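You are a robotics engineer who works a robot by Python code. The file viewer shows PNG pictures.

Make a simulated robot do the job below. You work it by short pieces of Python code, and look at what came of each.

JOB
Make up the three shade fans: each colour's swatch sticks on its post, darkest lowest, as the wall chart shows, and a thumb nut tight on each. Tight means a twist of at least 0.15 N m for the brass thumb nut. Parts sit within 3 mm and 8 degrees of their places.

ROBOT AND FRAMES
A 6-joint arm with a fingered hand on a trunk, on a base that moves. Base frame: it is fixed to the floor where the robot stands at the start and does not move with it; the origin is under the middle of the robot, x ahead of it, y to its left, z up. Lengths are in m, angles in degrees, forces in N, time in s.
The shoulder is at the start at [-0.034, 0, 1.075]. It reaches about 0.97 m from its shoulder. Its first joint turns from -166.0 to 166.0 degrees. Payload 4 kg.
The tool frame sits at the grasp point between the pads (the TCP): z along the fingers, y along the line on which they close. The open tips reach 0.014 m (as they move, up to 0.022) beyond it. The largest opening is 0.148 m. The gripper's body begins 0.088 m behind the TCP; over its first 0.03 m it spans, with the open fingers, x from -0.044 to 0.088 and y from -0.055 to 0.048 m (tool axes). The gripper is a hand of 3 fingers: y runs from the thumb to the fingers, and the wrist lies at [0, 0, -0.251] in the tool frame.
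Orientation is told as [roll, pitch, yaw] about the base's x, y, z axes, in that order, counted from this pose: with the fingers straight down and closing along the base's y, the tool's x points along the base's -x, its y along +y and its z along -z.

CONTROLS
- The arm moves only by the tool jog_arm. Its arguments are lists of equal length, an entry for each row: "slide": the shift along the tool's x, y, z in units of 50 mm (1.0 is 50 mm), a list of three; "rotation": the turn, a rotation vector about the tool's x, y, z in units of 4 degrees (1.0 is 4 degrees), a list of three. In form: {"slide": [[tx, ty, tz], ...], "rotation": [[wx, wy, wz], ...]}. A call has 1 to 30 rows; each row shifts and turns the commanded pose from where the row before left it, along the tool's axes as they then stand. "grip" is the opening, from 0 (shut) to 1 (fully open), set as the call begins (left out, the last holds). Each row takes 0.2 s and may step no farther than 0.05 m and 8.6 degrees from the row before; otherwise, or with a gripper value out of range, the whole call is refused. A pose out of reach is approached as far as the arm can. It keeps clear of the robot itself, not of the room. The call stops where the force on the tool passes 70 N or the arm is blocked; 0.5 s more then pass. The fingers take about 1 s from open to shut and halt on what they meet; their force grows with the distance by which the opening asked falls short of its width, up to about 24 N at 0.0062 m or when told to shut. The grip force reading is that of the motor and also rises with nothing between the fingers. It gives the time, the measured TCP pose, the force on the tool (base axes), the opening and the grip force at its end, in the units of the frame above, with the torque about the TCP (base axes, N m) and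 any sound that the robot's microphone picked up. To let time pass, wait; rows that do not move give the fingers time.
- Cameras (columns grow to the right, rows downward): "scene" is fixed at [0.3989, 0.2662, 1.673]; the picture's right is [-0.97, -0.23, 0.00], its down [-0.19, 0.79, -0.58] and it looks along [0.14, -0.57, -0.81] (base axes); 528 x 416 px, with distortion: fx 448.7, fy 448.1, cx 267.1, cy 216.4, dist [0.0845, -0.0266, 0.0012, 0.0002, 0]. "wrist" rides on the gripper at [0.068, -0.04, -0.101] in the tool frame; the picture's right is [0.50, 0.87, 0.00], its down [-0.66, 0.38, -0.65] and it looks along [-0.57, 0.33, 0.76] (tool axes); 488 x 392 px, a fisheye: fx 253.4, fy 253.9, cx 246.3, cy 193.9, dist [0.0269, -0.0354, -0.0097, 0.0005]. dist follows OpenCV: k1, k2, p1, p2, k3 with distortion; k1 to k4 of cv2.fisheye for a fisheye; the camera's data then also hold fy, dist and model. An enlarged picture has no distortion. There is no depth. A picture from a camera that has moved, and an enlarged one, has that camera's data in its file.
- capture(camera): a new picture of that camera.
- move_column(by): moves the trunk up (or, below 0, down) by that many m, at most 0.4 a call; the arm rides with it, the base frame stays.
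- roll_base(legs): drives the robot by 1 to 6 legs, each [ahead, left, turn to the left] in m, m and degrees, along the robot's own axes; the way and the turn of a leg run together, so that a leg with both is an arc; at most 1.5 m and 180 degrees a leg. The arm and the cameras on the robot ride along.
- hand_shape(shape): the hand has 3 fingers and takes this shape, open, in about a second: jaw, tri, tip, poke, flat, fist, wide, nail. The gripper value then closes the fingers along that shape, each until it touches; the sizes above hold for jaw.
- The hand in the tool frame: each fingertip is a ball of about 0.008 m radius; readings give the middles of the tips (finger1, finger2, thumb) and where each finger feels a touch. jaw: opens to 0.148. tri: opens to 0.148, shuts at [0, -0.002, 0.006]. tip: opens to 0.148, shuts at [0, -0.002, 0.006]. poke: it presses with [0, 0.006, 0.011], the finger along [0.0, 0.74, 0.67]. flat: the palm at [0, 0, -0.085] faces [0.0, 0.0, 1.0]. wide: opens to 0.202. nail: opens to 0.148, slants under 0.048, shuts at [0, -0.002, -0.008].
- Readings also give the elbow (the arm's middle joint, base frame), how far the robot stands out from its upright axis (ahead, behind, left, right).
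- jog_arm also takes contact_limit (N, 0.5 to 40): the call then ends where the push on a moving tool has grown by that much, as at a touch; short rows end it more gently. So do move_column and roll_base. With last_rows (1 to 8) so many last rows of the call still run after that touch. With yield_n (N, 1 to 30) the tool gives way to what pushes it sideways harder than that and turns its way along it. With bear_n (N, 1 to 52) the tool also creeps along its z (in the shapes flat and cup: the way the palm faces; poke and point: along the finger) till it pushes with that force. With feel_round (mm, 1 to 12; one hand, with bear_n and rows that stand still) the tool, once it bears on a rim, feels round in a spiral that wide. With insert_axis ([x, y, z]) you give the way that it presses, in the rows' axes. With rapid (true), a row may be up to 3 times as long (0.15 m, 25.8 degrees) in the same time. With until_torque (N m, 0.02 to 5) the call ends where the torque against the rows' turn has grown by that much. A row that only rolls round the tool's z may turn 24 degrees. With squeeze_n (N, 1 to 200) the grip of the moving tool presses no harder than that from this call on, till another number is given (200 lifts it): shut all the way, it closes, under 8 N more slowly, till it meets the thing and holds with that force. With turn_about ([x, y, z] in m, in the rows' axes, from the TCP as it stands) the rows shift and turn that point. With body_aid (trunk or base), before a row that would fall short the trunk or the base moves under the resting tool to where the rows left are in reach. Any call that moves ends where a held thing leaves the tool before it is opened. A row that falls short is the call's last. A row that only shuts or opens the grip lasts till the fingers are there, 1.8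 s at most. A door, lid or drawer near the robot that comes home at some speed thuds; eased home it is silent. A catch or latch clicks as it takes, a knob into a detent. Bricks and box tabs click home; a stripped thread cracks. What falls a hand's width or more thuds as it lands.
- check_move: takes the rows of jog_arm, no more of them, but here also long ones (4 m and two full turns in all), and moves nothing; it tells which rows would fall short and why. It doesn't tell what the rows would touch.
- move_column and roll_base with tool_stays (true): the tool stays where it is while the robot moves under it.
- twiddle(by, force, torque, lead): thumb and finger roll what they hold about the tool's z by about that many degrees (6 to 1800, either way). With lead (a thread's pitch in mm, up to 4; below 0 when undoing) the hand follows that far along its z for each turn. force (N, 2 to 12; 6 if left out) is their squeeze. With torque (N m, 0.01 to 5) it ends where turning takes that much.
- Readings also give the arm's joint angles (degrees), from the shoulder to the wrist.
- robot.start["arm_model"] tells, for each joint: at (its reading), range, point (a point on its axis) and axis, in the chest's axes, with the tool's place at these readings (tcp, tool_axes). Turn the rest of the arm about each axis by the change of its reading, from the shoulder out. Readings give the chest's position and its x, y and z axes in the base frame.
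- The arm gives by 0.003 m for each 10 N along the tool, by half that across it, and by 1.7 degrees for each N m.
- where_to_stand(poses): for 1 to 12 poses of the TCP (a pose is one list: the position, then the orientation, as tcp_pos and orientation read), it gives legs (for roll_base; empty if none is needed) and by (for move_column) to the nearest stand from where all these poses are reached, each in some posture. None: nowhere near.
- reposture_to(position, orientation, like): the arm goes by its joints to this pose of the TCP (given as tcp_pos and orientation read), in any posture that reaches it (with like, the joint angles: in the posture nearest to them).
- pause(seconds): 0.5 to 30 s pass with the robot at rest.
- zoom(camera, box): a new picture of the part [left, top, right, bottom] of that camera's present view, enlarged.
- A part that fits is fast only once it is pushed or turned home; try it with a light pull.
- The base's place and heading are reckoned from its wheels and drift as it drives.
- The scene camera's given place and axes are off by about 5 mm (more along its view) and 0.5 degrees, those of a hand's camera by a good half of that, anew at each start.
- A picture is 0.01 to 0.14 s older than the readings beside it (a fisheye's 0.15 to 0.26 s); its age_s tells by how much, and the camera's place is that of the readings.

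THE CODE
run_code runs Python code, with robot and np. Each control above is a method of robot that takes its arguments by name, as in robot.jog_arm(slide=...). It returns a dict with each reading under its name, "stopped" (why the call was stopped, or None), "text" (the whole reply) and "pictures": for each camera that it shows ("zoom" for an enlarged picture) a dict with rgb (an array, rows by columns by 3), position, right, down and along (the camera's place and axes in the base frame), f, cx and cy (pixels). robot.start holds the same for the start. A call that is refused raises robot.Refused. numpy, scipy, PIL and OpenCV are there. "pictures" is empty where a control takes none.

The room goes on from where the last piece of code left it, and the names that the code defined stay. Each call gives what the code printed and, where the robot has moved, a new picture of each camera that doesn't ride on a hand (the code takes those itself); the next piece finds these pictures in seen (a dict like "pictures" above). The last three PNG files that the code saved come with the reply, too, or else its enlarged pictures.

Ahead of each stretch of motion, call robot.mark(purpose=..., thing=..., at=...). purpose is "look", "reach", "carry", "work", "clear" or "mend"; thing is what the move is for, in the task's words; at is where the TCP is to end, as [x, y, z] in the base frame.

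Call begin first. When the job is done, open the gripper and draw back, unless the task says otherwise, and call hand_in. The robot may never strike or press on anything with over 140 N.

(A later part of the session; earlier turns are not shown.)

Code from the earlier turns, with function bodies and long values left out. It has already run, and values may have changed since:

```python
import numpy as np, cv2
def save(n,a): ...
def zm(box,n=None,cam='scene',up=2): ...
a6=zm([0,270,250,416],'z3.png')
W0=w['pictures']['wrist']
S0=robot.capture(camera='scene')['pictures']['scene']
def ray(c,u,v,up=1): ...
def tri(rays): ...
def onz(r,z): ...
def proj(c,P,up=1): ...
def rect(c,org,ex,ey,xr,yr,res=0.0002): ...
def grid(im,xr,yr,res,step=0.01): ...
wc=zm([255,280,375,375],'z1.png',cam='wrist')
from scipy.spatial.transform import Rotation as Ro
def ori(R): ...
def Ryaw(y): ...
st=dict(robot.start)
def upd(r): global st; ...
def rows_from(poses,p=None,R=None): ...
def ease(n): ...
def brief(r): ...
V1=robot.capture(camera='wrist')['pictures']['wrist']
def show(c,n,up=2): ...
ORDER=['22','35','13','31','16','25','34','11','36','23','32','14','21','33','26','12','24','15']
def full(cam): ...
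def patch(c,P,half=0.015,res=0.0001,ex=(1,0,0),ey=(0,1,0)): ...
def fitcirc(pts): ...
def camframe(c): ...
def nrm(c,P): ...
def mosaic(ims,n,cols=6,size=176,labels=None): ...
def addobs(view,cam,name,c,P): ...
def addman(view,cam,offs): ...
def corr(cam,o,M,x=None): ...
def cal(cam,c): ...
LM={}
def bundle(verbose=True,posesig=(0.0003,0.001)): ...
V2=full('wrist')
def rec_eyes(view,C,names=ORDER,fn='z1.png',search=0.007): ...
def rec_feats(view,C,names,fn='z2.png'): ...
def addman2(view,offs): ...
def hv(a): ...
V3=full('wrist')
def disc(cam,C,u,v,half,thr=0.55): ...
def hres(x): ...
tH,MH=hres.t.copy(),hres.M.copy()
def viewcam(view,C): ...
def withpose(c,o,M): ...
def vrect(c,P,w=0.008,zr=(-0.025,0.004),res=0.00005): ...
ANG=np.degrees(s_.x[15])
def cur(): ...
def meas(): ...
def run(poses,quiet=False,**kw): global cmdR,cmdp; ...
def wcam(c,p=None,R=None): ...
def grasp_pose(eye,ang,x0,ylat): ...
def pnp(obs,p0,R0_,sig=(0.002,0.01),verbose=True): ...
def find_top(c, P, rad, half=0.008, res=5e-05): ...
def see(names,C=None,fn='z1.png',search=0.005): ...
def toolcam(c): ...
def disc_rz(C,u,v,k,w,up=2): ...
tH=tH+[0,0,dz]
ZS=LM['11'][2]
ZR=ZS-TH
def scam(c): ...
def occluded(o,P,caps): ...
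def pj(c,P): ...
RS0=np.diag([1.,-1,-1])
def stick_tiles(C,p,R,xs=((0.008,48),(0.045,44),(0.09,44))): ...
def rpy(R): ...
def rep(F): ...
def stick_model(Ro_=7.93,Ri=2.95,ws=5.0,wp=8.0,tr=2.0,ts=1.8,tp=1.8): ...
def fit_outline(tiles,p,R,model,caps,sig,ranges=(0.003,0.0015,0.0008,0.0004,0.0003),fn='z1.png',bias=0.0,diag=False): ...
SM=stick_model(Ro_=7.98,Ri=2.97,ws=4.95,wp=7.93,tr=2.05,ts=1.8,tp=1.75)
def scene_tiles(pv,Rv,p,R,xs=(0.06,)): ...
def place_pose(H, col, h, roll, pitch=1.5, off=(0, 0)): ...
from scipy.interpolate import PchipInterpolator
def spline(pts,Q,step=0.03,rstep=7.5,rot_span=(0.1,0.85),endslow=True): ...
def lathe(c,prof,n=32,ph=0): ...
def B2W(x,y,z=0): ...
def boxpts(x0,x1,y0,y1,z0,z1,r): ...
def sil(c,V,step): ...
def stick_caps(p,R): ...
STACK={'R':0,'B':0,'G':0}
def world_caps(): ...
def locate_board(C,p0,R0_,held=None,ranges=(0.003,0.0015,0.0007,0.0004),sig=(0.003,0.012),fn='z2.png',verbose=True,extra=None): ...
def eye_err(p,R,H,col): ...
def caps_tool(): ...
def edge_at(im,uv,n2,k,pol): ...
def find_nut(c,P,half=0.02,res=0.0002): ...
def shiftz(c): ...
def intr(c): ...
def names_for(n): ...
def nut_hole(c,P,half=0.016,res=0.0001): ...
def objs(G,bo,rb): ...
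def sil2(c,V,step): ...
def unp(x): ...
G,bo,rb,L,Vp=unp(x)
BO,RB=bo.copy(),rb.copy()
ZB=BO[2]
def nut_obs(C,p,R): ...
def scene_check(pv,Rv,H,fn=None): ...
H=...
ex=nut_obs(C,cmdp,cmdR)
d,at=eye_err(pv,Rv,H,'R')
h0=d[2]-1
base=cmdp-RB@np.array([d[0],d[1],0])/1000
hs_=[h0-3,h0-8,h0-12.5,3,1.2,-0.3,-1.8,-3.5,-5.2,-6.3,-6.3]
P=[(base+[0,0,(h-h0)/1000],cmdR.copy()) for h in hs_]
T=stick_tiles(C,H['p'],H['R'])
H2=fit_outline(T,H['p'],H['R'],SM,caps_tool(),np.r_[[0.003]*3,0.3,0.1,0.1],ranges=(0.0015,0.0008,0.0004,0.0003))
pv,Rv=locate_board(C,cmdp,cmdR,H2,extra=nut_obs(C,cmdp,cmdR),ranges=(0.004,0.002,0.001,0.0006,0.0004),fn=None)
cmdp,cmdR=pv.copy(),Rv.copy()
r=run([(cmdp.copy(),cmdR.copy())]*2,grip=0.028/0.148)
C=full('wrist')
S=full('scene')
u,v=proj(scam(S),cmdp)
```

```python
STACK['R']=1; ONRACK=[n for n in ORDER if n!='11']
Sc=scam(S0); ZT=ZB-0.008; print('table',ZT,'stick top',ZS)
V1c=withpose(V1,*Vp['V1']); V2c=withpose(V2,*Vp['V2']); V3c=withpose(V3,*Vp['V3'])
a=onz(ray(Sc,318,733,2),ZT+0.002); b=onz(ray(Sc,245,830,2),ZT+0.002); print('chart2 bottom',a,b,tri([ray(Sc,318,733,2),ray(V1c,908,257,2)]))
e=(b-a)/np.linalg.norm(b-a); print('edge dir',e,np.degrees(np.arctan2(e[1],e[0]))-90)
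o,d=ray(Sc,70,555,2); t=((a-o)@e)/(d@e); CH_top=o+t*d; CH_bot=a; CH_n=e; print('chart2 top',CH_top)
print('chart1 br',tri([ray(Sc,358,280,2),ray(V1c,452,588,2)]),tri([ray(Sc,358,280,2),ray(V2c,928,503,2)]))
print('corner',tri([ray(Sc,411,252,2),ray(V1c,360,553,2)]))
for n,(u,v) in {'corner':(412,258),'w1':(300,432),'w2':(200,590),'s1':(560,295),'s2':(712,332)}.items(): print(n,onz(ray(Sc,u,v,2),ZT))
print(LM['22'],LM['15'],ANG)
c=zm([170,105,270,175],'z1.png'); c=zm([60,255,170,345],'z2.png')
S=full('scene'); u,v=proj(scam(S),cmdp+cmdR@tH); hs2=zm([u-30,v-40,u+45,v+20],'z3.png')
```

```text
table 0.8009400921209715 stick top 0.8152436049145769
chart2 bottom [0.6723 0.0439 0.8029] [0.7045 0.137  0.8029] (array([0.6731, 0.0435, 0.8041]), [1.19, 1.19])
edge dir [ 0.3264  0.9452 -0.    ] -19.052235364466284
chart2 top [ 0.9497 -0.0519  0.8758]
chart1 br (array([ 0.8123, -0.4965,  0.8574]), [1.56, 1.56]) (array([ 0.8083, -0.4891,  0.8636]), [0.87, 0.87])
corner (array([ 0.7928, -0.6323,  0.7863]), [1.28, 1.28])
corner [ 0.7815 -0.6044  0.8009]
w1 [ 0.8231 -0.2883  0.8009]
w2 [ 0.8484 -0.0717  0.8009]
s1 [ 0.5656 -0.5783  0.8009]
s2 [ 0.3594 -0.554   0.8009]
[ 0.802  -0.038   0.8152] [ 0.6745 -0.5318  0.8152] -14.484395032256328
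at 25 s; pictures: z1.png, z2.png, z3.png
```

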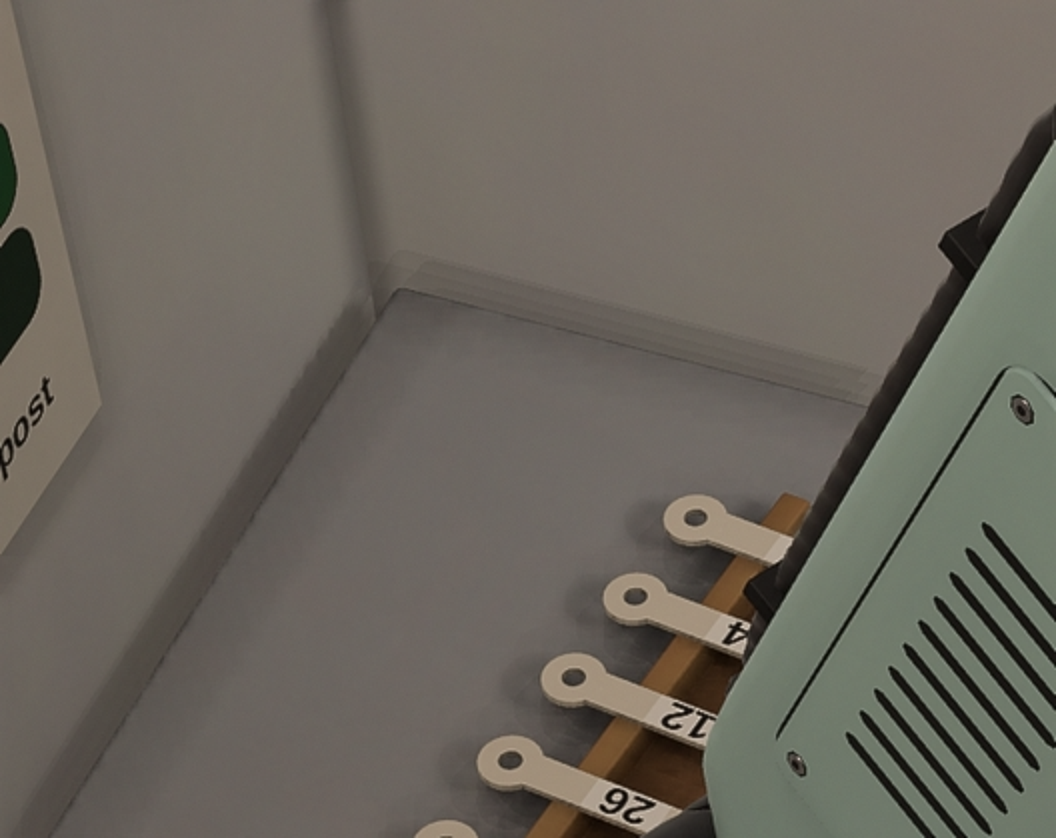

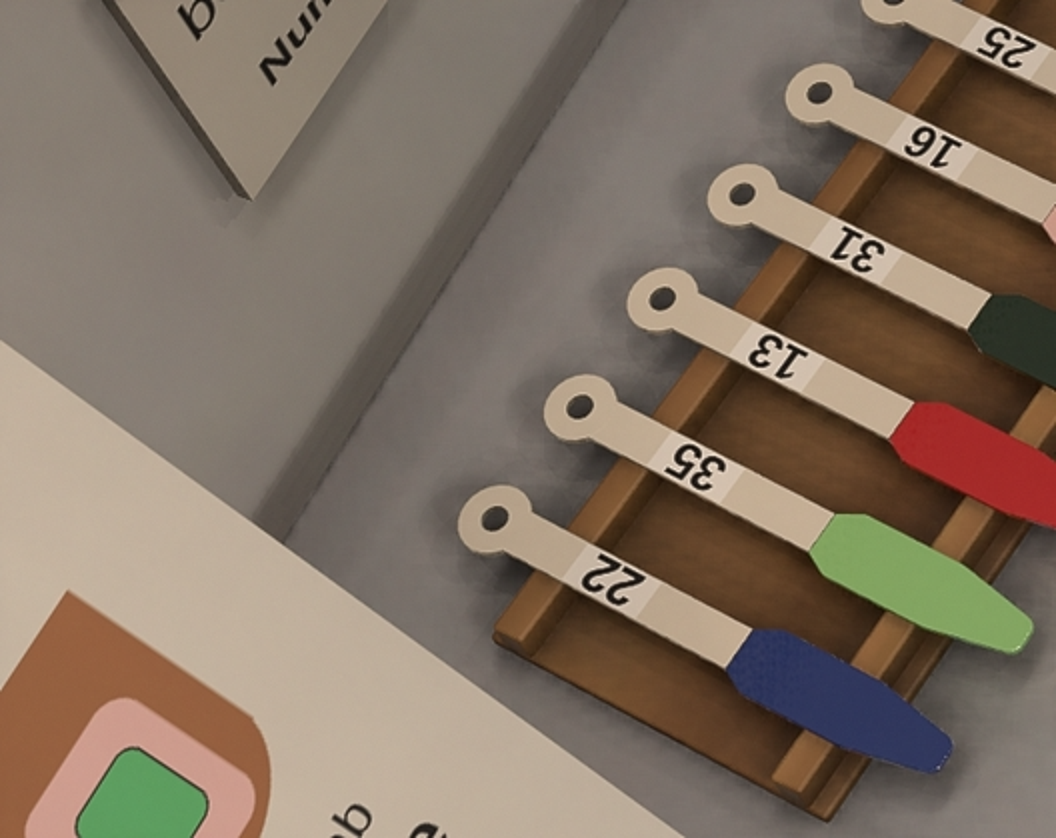

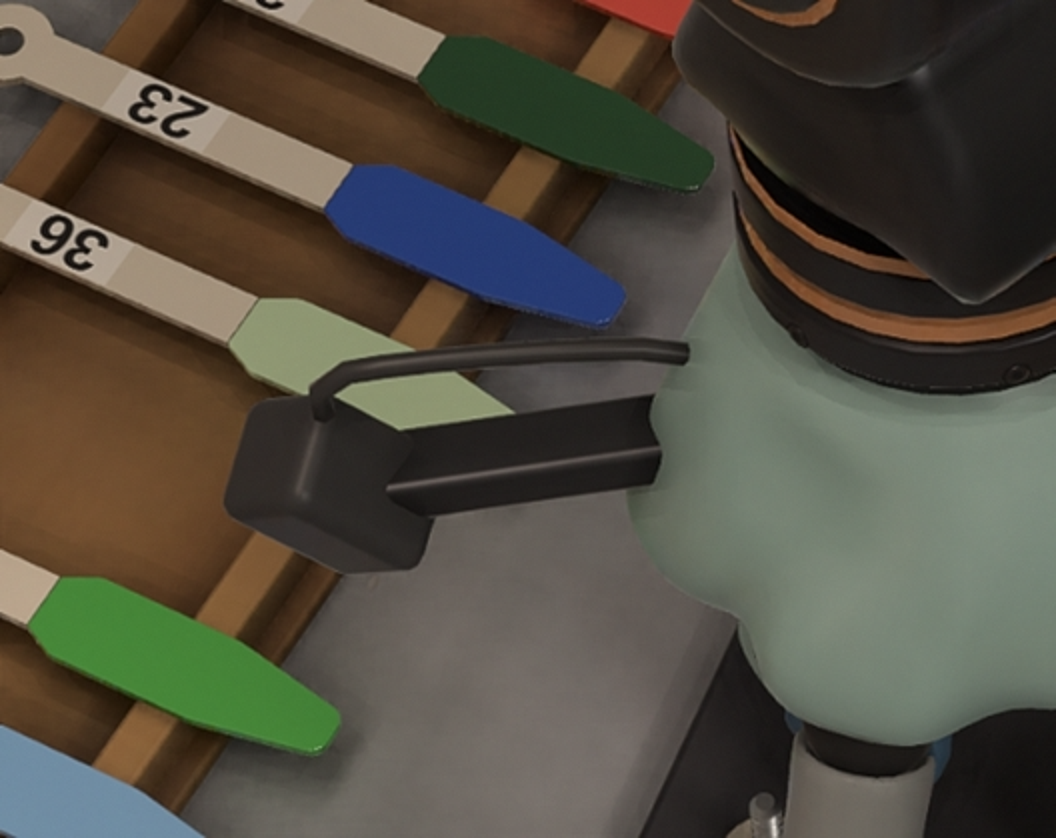

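```python
def plane2(c,p1,p2,up=2):
    o,d1=ray(c,*p1,up); _,d2=ray(c,*p2,up); n=np.cross(d1,d2); return n/np.linalg.norm(n),o
n1_,o1=plane2(Sc,(318,733),(70,555))
Wc0=withpose(wc,*corr('wrist',np.array(W0['position'])+[0.004,-0.005,-0.004],camframe(W0)[1]))
n2_,o2=plane2(Wc0,(181,170),(104,500))
dl=np.cross(n1_,n2_); dl/=np.linalg.norm(dl); dl*=np.sign(dl[2]); print('side edge dir',dl,np.degrees(np.arctan2(dl[1],dl[0])),np.degrees(np.arcsin(dl[2])))
o,d=ray(Sc,70,555,2); t=np.linalg.lstsq(np.c_[dl,-d],o-CH_bot,rcond=None)[0]; CH_top=CH_bot+t[0]*dl; print('top',CH_top,t[0])
print('bottom edge',onz(ray(scam(a6),667,545,2),0.803),onz(ray(scam(a6),522,836,2),0.803), onz(ray(Wc0,181,170,2),0.803),onz(ray(Wc0,683,357,2),0.803))
print('side base',onz(ray(Wc0,181,165,2),0.801),onz(ray(Wc0,65,228,2),0.801),onz(ray(V1c,906,256,2),0.801),onz(ray(V1c,888,407,2),0.801))
# housing: corners of a box along the camera's axis
cs=scam(hs2); vis=cv2.resize(hs2['rgb'],None,fx=2,fy=2,interpolation=cv2.INTER_CUBIC); vis=np.clip(vis*1.6,0,255).astype(np.uint8)
HB=np.array([[sx*0.0105,sy*0.0105,z] for sx in(-1,1) for sy in(-1,1) for z in (-0.027,-0.003)]); HBt=tH+HB@MH.T; print(HBt)
uv=pj(cs,cmdp+HBt@cmdR.T)[0]*2
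for i in range(8):
    for j in range(i):
        if bin(i^j).count('1')==1: cv2.line(vis,tuple(uv[i].astype(int)),tuple(uv[j].astype(int)),(255,255,0),1)
save('z1.png',vis); print(st['stands out'],st['robot x, y, heading'],cmdp+HBt@cmdR.T)
show(V1,'z2.png')
```

```text
side edge dir [ 0.4925 -0.0671  0.8677] -7.755539160376257 60.19232809880646
top [0.8204 0.0237 1.0638] 0.3006434174441862
bottom edge [0.6728 0.041  0.803 ] [0.6885 0.1668 0.803 ] [0.6902 0.049  0.803 ] [0.7417 0.475  0.803 ]
side base [0.689  0.0484 0.801 ] [0.7831 0.0377 0.801 ] [0.6752 0.0432 0.801 ] [0.8661 0.0207 0.801 ]
[[ 0.0823 -0.0624 -0.1102]
 [ 0.0687 -0.0545 -0.0921]
 [ 0.0686 -0.0545 -0.124 ]
 [ 0.055  -0.0466 -0.1058]
 [ 0.0929 -0.0443 -0.1103]
 [ 0.0793 -0.0363 -0.0921]
 [ 0.0791 -0.0363 -0.124 ]
 [ 0.0655 -0.0284 -0.1059]]
[0.447, 0.302, 0.353, 0.26] [0.186, -0.0873, 0.1] [[ 0.628  -0.1397  0.9336]
 [ 0.613  -0.1438  0.9153]
 [ 0.6137 -0.1472  0.947 ]
 [ 0.5987 -0.1513  0.9287]
 [ 0.636  -0.1591  0.9313]
 [ 0.6209 -0.1631  0.9131]
 [ 0.6217 -0.1665  0.9447]
 [ 0.6066 -0.1706  0.9265]]
at 25 s; pictures: z1.png, z2.png
```

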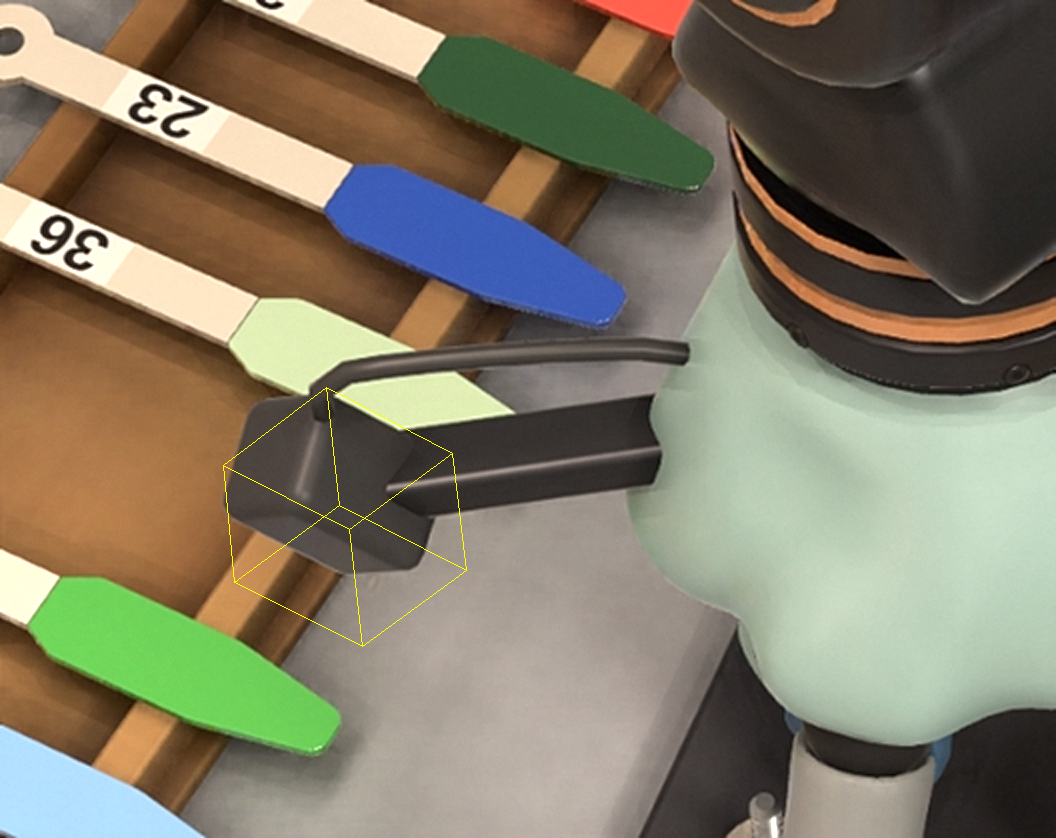

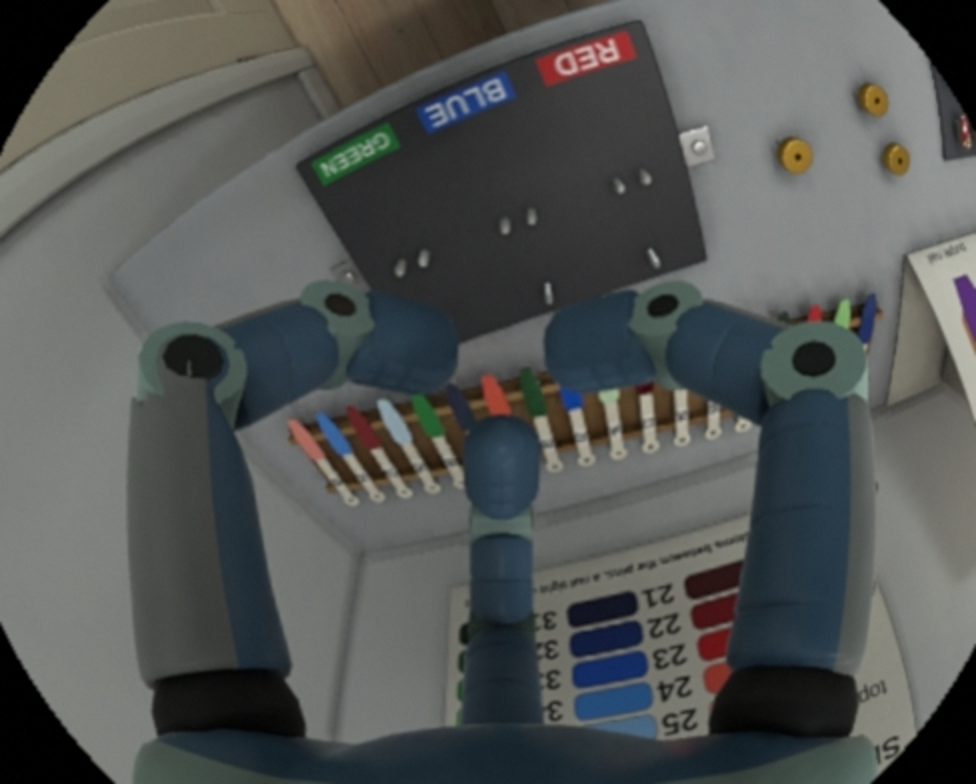

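```python
RS0=np.diag([-1.,1,-1])
def grasp_pose(eye,ang,x0=0.034,ylat=-0.0042):
    R=Ryaw(ang); return np.asarray(eye)-R@np.array([-x0,ylat,0]),R
def spline(pts,Q,step=0.045,rstep=8.0,rot_span=(0.1,0.85),rotvec=None,settle=1,vslow=0.012):
    # smooth path; slow near its two ends, where the hand is among the parts
    p,R=cur(); pts=np.array([p]+[np.asarray(q,float) for q in pts]); s=np.r_[0,np.cumsum(np.linalg.norm(np.diff(pts,axis=0),axis=1))]
    f=PchipInterpolator(s,pts); rv=Ro.from_matrix(Q@R.T).as_rotvec() if rotvec is None else np.asarray(rotvec); L=s[-1]
    ss=np.linspace(0,L,2001); ds=L/2000; u=np.clip((ss/L-rot_span[0])/(rot_span[1]-rot_span[0]),0,1)
    sp=np.linalg.norm(f.derivative()(ss),axis=1); vmax=np.minimum(step,np.sqrt(np.minimum(2*vslow*ss+0.004**2,2*vslow*0.8*(L-ss)+0.002**2)))
    dens=np.maximum(sp/vmax,np.gradient(u,ds)*np.degrees(np.linalg.norm(rv))/rstep); T=np.r_[0,np.cumsum((dens[1:]+dens[:-1])/2*ds)]; n=int(np.ceil(T[-1]))
    sk=np.interp(np.arange(1,n+1)*T[-1]/n,T,ss); uk=np.interp(sk,ss,u)
    out=[(f(a),Ro.from_rotvec(rv*b).as_matrix()@R) for a,b in zip(sk,uk)]
    return out+[out[-1]]*settle
def runlong(P,**kw):
    while len(P)>30: run(P[:30],quiet=True,**kw); P=P[30:]
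    return run(P,**kw)
g,Rg=grasp_pose(LM['12'],ANG); g[2]=ZR+0.009
rv=Ro.from_matrix(Rg@cmdR.T).as_rotvec(); print(np.degrees(rv))
m1=cmdp+[0.002,-0.004,0.028]; m2=(cmdp+g)/2; m2[2]=0.862; m3=g+(cmdp-g)*0.06; m3[2]=0.845
P=spline([m1,m2,m3,g],Rg,rot_span=(0.05,0.92),rstep=8.4); print(len(P))
sl,ro=rows_from(P[:30]); print(robot.check_move(slide=sl,rotation=ro)['text']); print([ (p.round(3).tolist(),round(ori(R)[2])) for p,R in P])
```

```text
[  1.8344  -9.4682 173.004 ]
26
every row is in reach
fingertips at the last pose, as now bent (base frame): [[0.643, -0.443, 0.833], [0.68, -0.452, 0.833], [0.653, -0.48, 0.833]]
[([0.535, -0.179, 0.83], 172), ([0.536, -0.181, 0.846], 175), ([0.538, -0.185, 0.85], -177), ([0.541, -0.191, 0.853], -169), ([0.545, -0.201, 0.855], -160), ([0.55, -0.213, 0.857], -152), ([0.556, -0.227, 0.858], -144), ([0.563, -0.242, 0.86], -136), ([0.57, -0.258, 0.86], -127), ([0.577, -0.275, 0.861], -119), ([0.584, -0.291, 0.862], -111), ([0.59, -0.306, 0.862], -103), ([0.596, -0.32, 0.862], -94), ([0.602, -0.333, 0.862], -86), ([0.608, -0.347, 0.861], -78), ([0.614, -0.361, 0.86], -69), ([0.62, -0.375, 0.859], -61), ([0.626, -0.389, 0.857], -53), ([0.632, -0.403, 0.855], -45), ([0.638, -0.416, 0.853], -36), ([0.643, -0.428, 0.85], -28), ([0.648, -0.439, 0.847], -20), ([0.653, -0.45, 0.84], -14), ([0.656, -0.458, 0.828], -14), ([0.658, -0.461, 0.822], -14), ([0.658, -0.461, 0.822], -14)]
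at 25 s; pictures: scene
```

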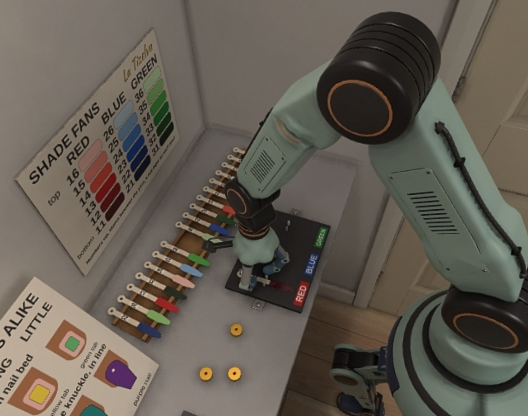

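```python
robot.mark(purpose='reach',thing='swatch stick 12',at=g.tolist())
r=run(P); print(r['joint angles'])
C=full('wrist'); show(C,'w.png')
ob=see([n for n in ONRACK],C,search=0.006)
pv,Rv=pnp(ob,cmdp,cmdR,sig=(0.002,0.004)); print(pv,ori(Rv),'above rail',(pv[2]-ZR)*1000)
Rst=Ro.from_euler('z',ANG,degrees=True).as_matrix()
p=Rv.T@(LM['12']-pv); R=Rv.T@Rst; print(p*1000,rpy(R))
XS=((0.004,34),(0.05,50),(0.095,56))
T=stick_tiles(C,p,R,XS); F=fit_outline(T,p,R,SM,caps_tool(),np.r_[[0.003]*3,0.3,0.1,0.1],ranges=(0.0015,0.0008,0.0004,0.0003),fn='z2.png',diag=True); rep(F)
```

```text
t 30.0 stop None pos [0.6582, -0.4583, 0.8238] ori [-0.1, -0.3, -13.7] F [1.2, -0.7, -0.7] T [-0.01, -0.02, 0.01] gap 0.0273 gf 0.1
[36.9, 47.8, 0.0, 72.2, 7.4, 52.1, -117.1]
['14', '21', '33', '12']
pnp dp [ 1.2801 -0.0559  1.1383] drot [-0.233   0.043   0.2517] sd [0.3155 0.085  0.3467] [0.1416 0.2259 0.1238] res [ 0.1 -0.2 -0.  -0.  -0.   0.1 -0.1  0.2]
[ 0.6589 -0.4612  0.8236] [ -0.2364  -0.0161 -14.2327] above rail 10.13832878632348
[-32.7243  -4.5754   8.3665] [ 0.2363  0.0172 -0.2516]
 0t:-0.01(39) 0w:-0.08(9) 0b:-0.13(8,w0.67) 1t:+0.01(18) 1w:+0.03(15) 1b:+0.07(13,w1.35) 2t:+0.02(71) 2w:+0.01(37) 2b:+0.00(37,w0.50) 3t:-0.21(7) 4t:+0.02(31) 5t:-0.10(16) 6t:-0.01(14)
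eye(tool mm) [-32.9921  -4.4497   8.674 ] rpy [ 0.43  0.32 -0.23] n 319 inl 0.84 mad 0.030 b 0.006 sd [0.05 0.02 0.06] [0.17 0.08 0.03]
at 30 s; pictures: scene, w.png, z1.png, z2.png
```

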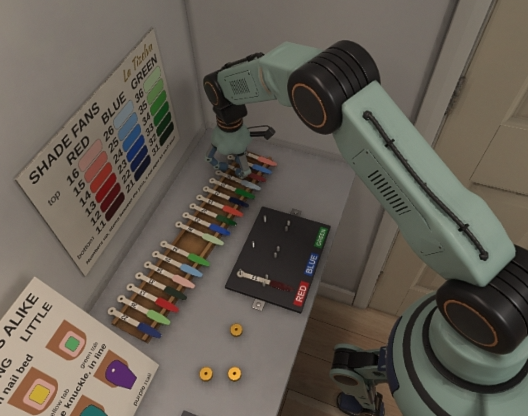

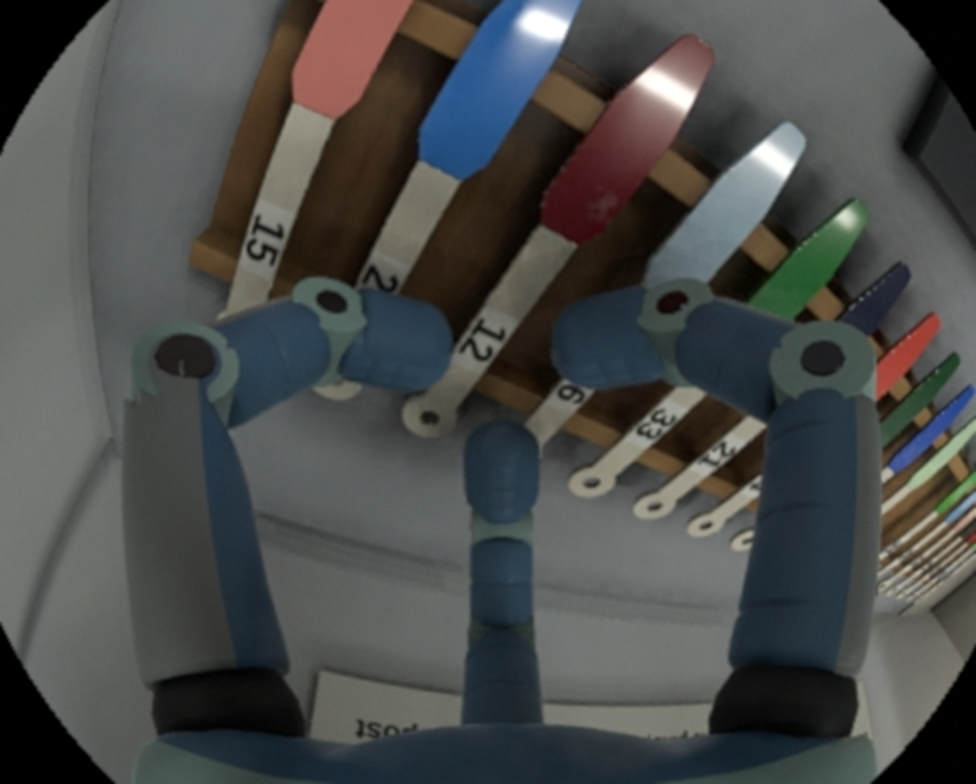

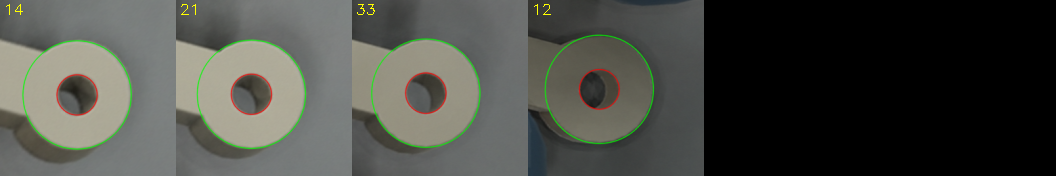

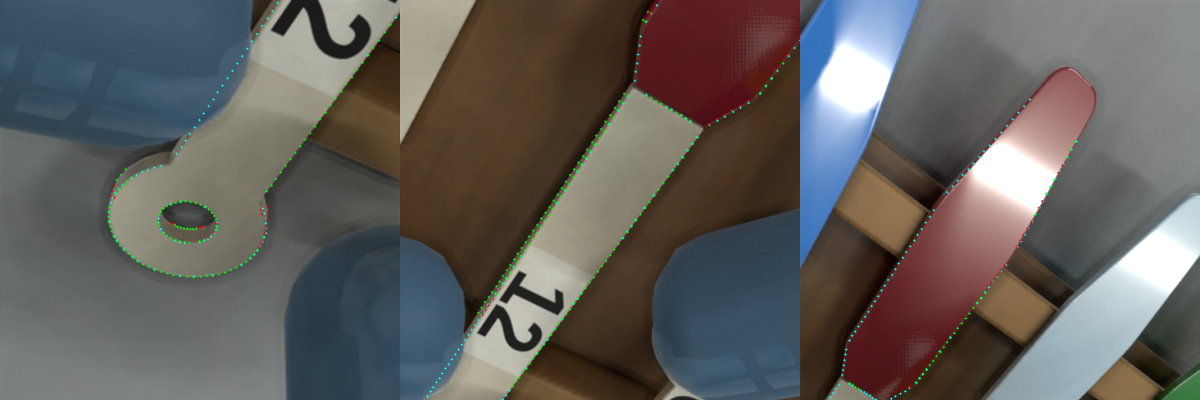

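```python
def locate_rack(n,C=None,fn='z2.png',verbose=True):
    C=full('wrist') if C is None else C
    p=cmdR.T@(LM[n]-cmdp); R=cmdR.T@Rst; T=stick_tiles(C,p,R,XS)
    F=fit_outline(T,p,R,SM,caps_tool(),np.r_[[0.003]*3,0.002,0.002,0.03],ranges=(0.003,0.0015,0.0008,0.0004,0.0003),fn=fn)
    if verbose: rep(F)
    Rv=Rst@F['R'].T; return LM[n]-Rv@F['p'],Rv,F
pv,Rv,F=locate_rack('12',C); print(pv-cmdp,ori(Rv))
cmdp,cmdR=pv.copy(),Rv.copy()
g,Rg=grasp_pose(LM['12'],ANG); h0=(cmdp[2]-ZR)*1000
P=[]
for h,w in ((h0-2.5,0.5),(4,1),(1.8,1),(0.9,1),(0.3,1),(-0.2,1),(-0.6,1),(-1.0,1),(-1.3,1)):
    q=cmdp+(g-cmdp)*w; q[2]=ZR+h/1000; P.append((q,cmdR.copy()))
robot.mark(purpose='reach',thing='swatch stick 12',at=[g[0],g[1],ZR])
r=run(P,contact_limit=1.0)
pv,Rv,F=locate_rack('12'); print('above rail',(pv[2]-ZR)*1000)
```

```text
eye(tool mm) [-33.1269  -4.4107   8.8523] rpy [ 0.07  0.1  -0.32] n 325 inl 0.84 mad 0.045 b 0.009 sd [0.03 0.01 0.04] [0.1  0.06 0.03]
[ 0.0008 -0.0002  0.0016] [ -0.0665  -0.0965 -14.1618]
t 32.7 stop stopped in row 9: the force on the tool changed by as much as was asked; the commanded pose now lies on the row's line, as far along as the tool got pos [0.6575, -0.4576, 0.8137] ori [-0.1, -0.3, -13.7] F [0.1, 0.0, 0.8] T [0.0, 0.0, 0.0] gap 0.0275 gf 0.1
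eye(tool mm) [-34.5609  -4.5344  -2.1095] rpy [ 0.09  0.1  -0.31] n 424 inl 0.91 mad 0.036 b 0.010 sd [0.03 0.01 0.03] [0.09 0.04 0.02]
above rail -0.3755639895083318
at 33 s; pictures: scene, z2.png
```

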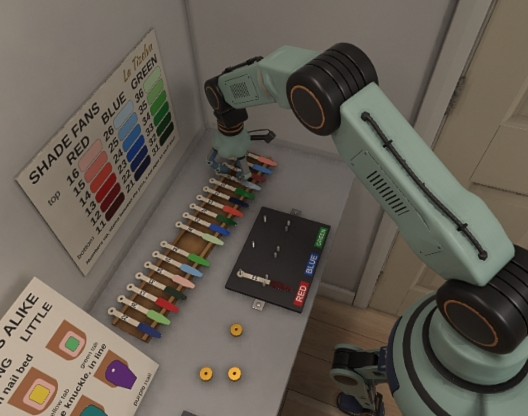

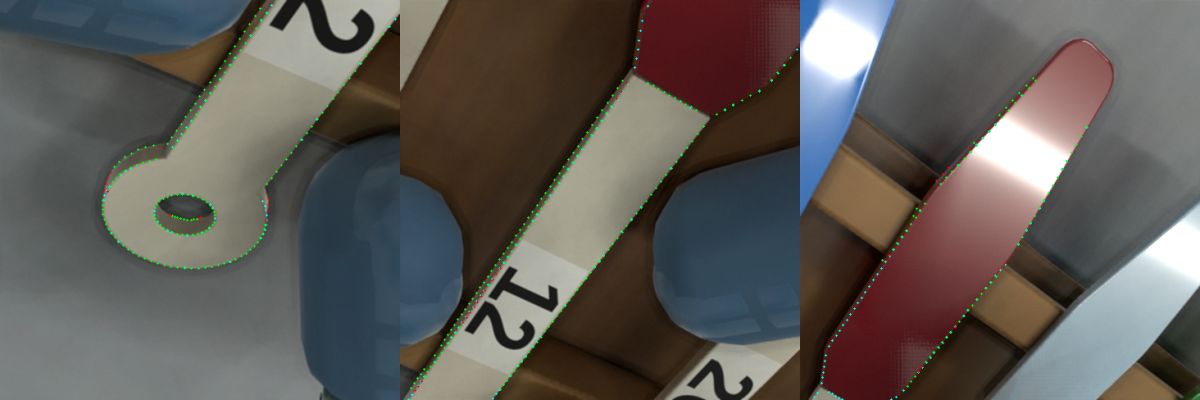

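```python
cmdp,cmdR=pv.copy(),Rv.copy()
robot.mark(purpose='reach',thing='swatch stick 12',at=cmdp.tolist())
r=run([(cmdp.copy(),cmdR.copy())],grip=0,squeeze_n=4); print(r['fingertips'],r.get('touch'),r.get('mean force'))
def held(H,fn='z1.png',wide=True,C=None,rolls=(0,)):
    C=full('wrist') if C is None else C; T=stick_tiles(C,H['p'],H['R'],XS); best=None
    for ro in rolls:
        F=fit_outline(T,H['p'],H['R']@Ro.from_euler('x',ro,degrees=True).as_matrix(),SM,caps_tool(),np.r_[[0.003]*3,0.3,0.1,0.1],ranges=(0.003,0.0015,0.0008,0.0004,0.0003) if wide else (0.0012,0.0006,0.0004,0.0003),fn=None)
        if best is None or F['n']*F['inl']>best['n']*best['inl']: best=F
    F=fit_outline(T,best['p'],best['R'],SM,caps_tool(),np.r_[[0.003]*3,0.3,0.1,0.1],ranges=(0.0004,0.0003),fn=fn); rep(F); return F
H=held(F)
hz=zm([160,80,360,270],'z2.png',cam='wrist')
```

```text
t 34.0 stop None pos [0.6575, -0.4576, 0.8137] ori [-0.1, -0.3, -13.7] F [0.6, 0.1, 0.2] T [-0.01, 0.01, 0.0] gap 0.0117 gf 4.2
[[0.0093, 0.0066, -0.0089], [-0.0098, 0.0067, -0.0088], [0.0005, -0.0144, -0.008]] [[0.0087, -0.0002, -0.0026], [-0.0081, 0.0011, -0.0018], [-0.0009, -0.0103, -0.0012]] [0.24, 0.17, 0.63]
eye(tool mm) [-34.7531  -3.6909  -1.5806] rpy [ 0.65  0.03 -0.21] n 277 inl 0.86 mad 0.037 b 0.007 sd [0.03 0.01 0.03] [0.14 0.04 0.02]
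at 34 s; pictures: scene, z1.png, z2.png
```

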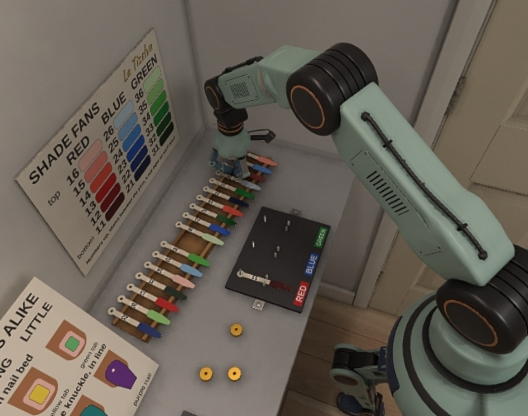

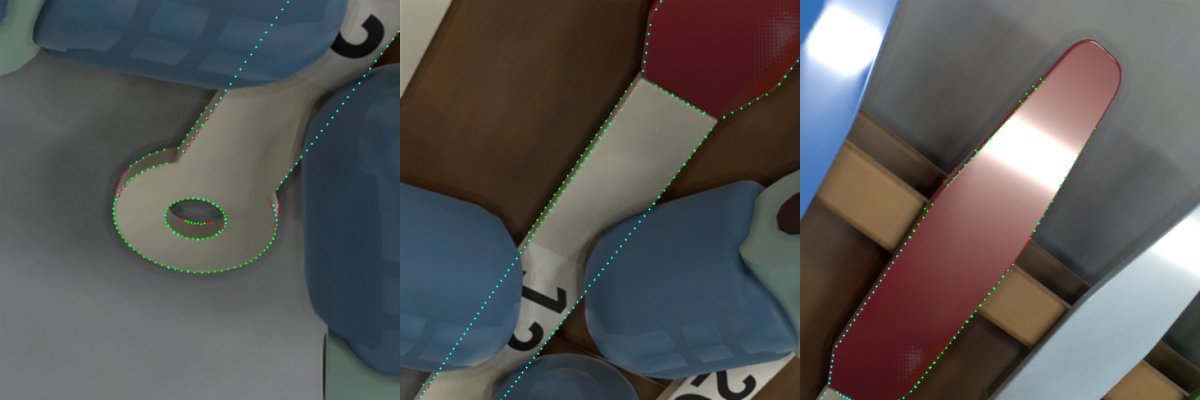

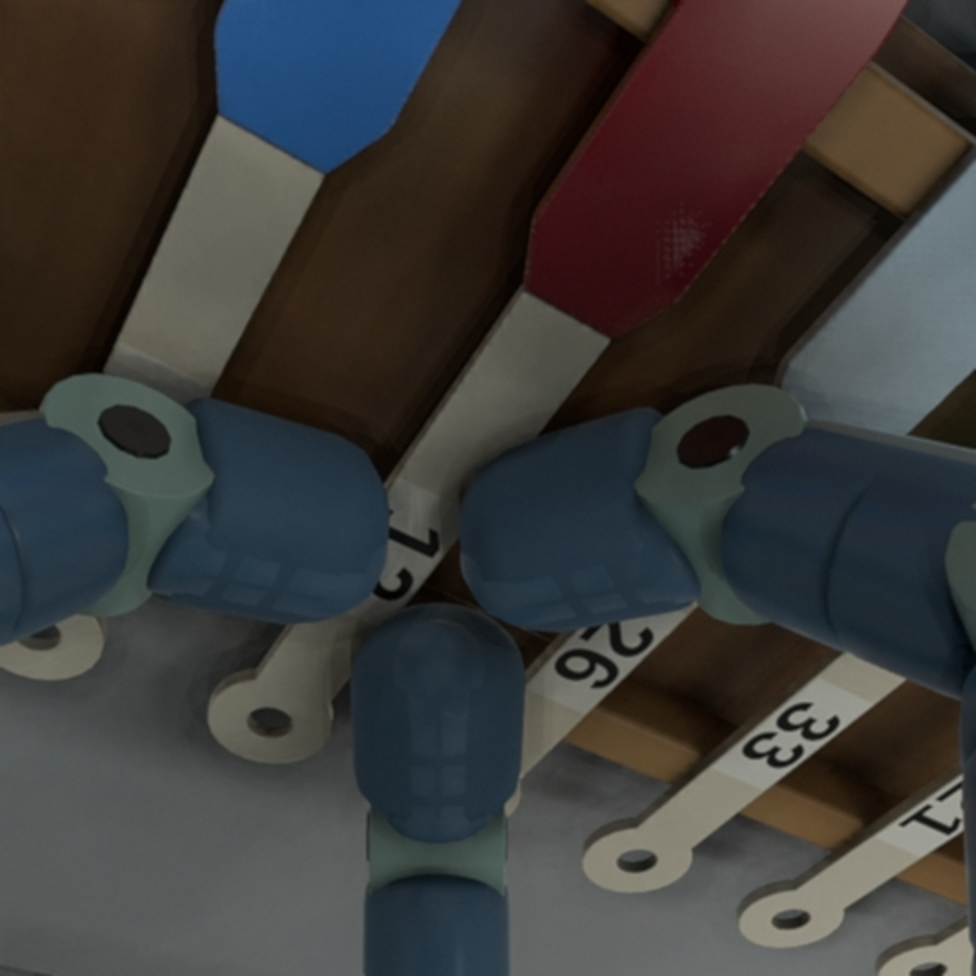

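```python
robot.mark(purpose='carry',thing='swatch stick 12',at=(cmdp+[0,0,0.014]).tolist())
r=run([(cmdp+[0,0,z],cmdR.copy()) for z in (0.0015,0.005,0.010,0.014)]); print(r['fingertips'],r.get('touch'))
H=held(H,rolls=(0,14,-14))
hz=zm([160,80,360,270],'z2.png',cam='wrist')
```

```text
t 35.1 stop None pos [0.657, -0.4571, 0.8273] ori [-0.1, -0.3, -13.7] F [0.5, 0.1, 0.3] T [-0.01, -0.03, -0.01] gap 0.0096 gf 4.0
[[0.0092, 0.0066, -0.008], [-0.0094, 0.0066, -0.0095], [-0.0002, -0.0144, -0.0084]] [[0.008, -0.0002, -0.0021], [-0.0072, -0.0009, -0.0019], [-0.0019, -0.0102, -0.001]]
eye(tool mm) [-34.26    -4.1353  -2.3571] rpy [10.33  1.41  0.33] n 171 inl 0.71 mad 0.056 b -0.003 sd [0.07 0.03 0.07] [0.3  0.1  0.03]
at 35 s; pictures: scene, z1.png, z2.png
```

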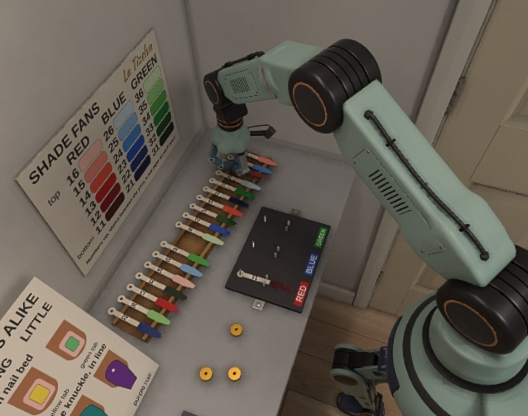

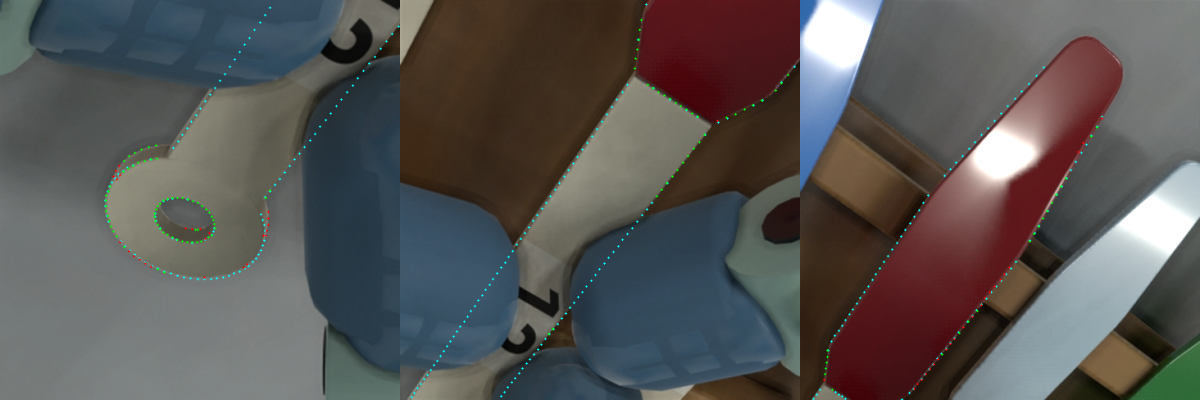

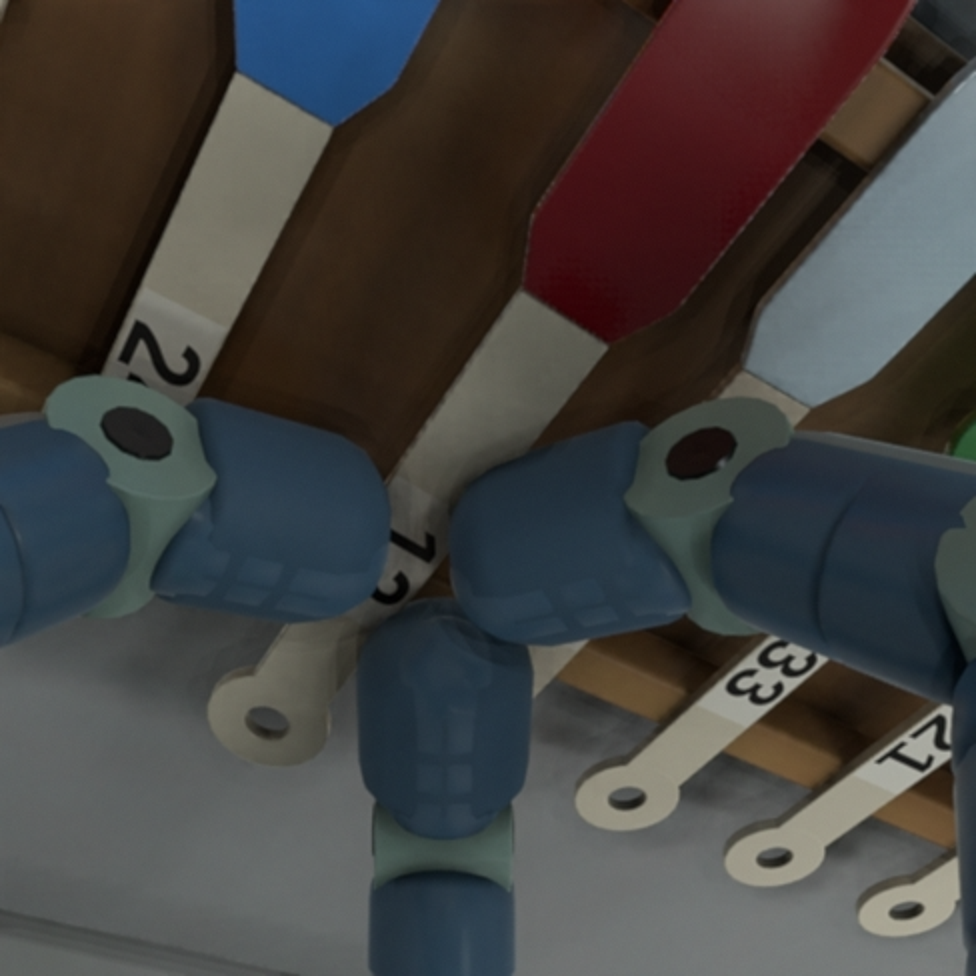

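```python
def carry(n,col,H,roll,h=0.008):
    q,Q=place_pose(H,col,h,roll)
    m1=cmdp+(q-cmdp)*0.1; m1[2]=max(0.842,cmdp[2]+0.008); m2=cmdp+(q-cmdp)*0.55; m2[2]=0.854; m3=cmdp+(q-cmdp)*0.93; m3[2]=q[2]+0.011
    robot.mark(purpose='carry',thing='swatch stick '+n,at=q.tolist())
    r=run(spline([m1,m2,m3,q],Q,step=0.04,vslow=0.009,settle=2)); print(r['fingertips'],r.get('touch')); return r
def at_post(col,H,wide=True,sc=True,rolls=(0,)):
    C=full('wrist'); H=held(H,C=C,wide=wide,rolls=rolls)
    pv,Rv=locate_board(C,cmdp,cmdR,H,extra=nut_obs(C,cmdp,cmdR),ranges=(0.004,0.002,0.001,0.0006,0.0004))
    d,at=eye_err(pv,Rv,H,col)
    m=scene_check(pv,Rv,H,fn='z3.png')[1] if sc else None
    return H,pv,Rv,d,at,m,C
r=carry('12','R',H,5)
H,pv,Rv,d,at,m,C=at_post('R',H)
```

```text
t 38.2 stop None pos [0.5344, -0.168, 0.8346] ori [-5.3, -0.3, -7.0] F [-0.8, 0.7, -0.2] T [0.0, -0.02, -0.02] gap 0.0097 gf 4.5
[[0.008, 0.0059, -0.0081], [-0.0094, 0.0066, -0.0095], [-0.0002, -0.0144, -0.0084]] [[0.0078, 0.0002, -0.0025], [-0.0071, -0.0001, -0.0027], [-0.002, -0.0092, -0.0017]]
eye(tool mm) [-34.8056  -4.0161  -1.5564] rpy [12.13  1.8   0.23] n 178 inl 0.67 mad 0.044 b -0.001 sd [0.06 0.03 0.06] [0.25 0.08 0.02]
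board dp [ 1.09 -0.78 -3.01] drot [-0.28 -0.68 -0.03] sd [0.02 0.01 0.05] [0.02 0.03 0.01] Bp1:61/+0.02/0.03 Bp2:54/-0.01/0.02 Bpost:66/+0.01/0.02 Gp1:58/+0.01/0.02 Gp2:58/+0.03/0.03 Gpost:51/+0.05/0.10 Rp1:54/+0.03/0.04 Rp2:5/-0.05/0.05 board:94/-0.07/0.08
eye vs post (mm): along 1.70 across -0.58 underside over top 4.63 | at pins across -0.40 h 25.48 | rpy [ 6.6  1.2 -0.2]
scene miss (same height) [-0.18  0.21] n 44 inl 1.00
at 38 s; pictures: scene, z1.png, z2.png, z3.png
```

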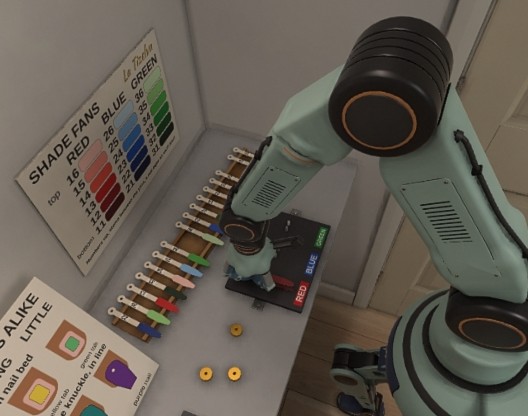

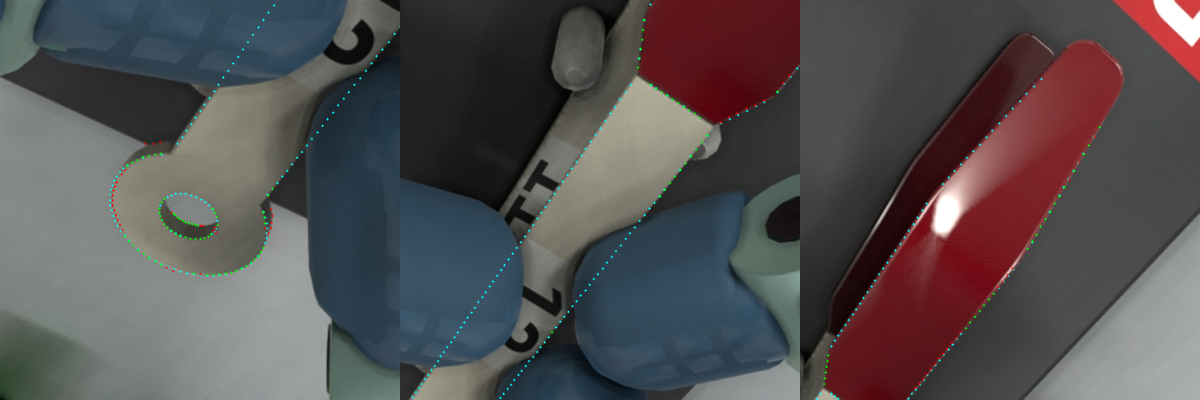

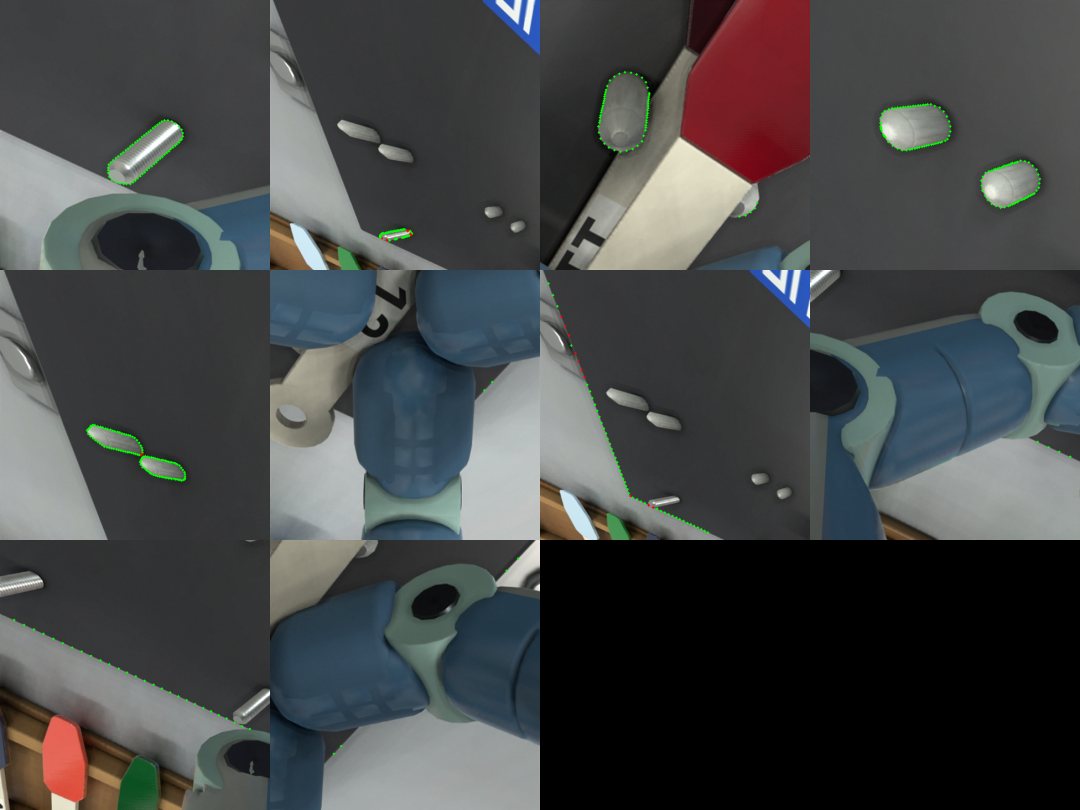

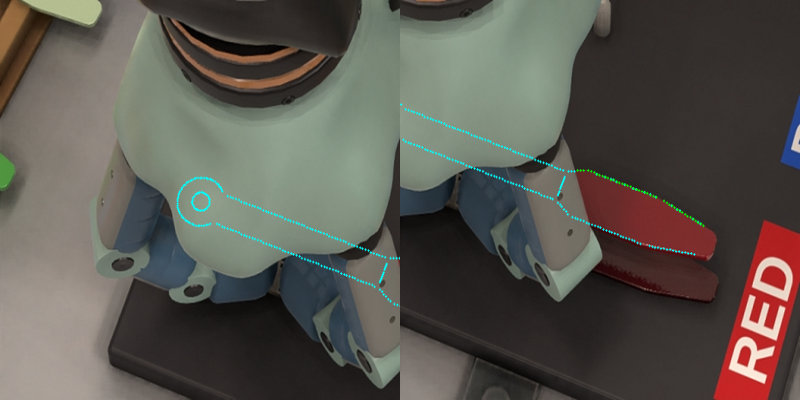

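```python
print(ori(Rv),st['orientation'])
p,R=H['p'],H['R']; T=stick_tiles(C,p,R,((0.0,22),(0.066,40),(0.105,40)))
A=[grid(np.clip(rect(c,p,-R[:,0],-R[:,1],(x0,x0+0.03),(-0.011,0.011),0.00005)*1.4,0,255).astype(np.uint8),(x0,x0+0.03),(-0.011,0.011),0.00005,step=0.002) for c,x0 in zip(T,(-0.012,0.055,0.094))]
ts=scene_tiles(pv,Rv,p,R,xs=(0.105,))[0]; A.append(grid(np.clip(rect(ts,p,-R[:,0],-R[:,1],(0.094,0.124),(-0.011,0.011),0.00005)*1.6,0,255).astype(np.uint8),(0.094,0.124),(-0.011,0.011),0.00005,step=0.002))
A=[a[:440,:600] for a in A]
save('z1.png',np.vstack([np.hstack(A[:2]),np.hstack(A[2:])]))
```

```text
[-5.5199 -0.6431 -7.631 ] [-5.3, -0.3, -7.0]
at 38 s; pictures: z1.png
```

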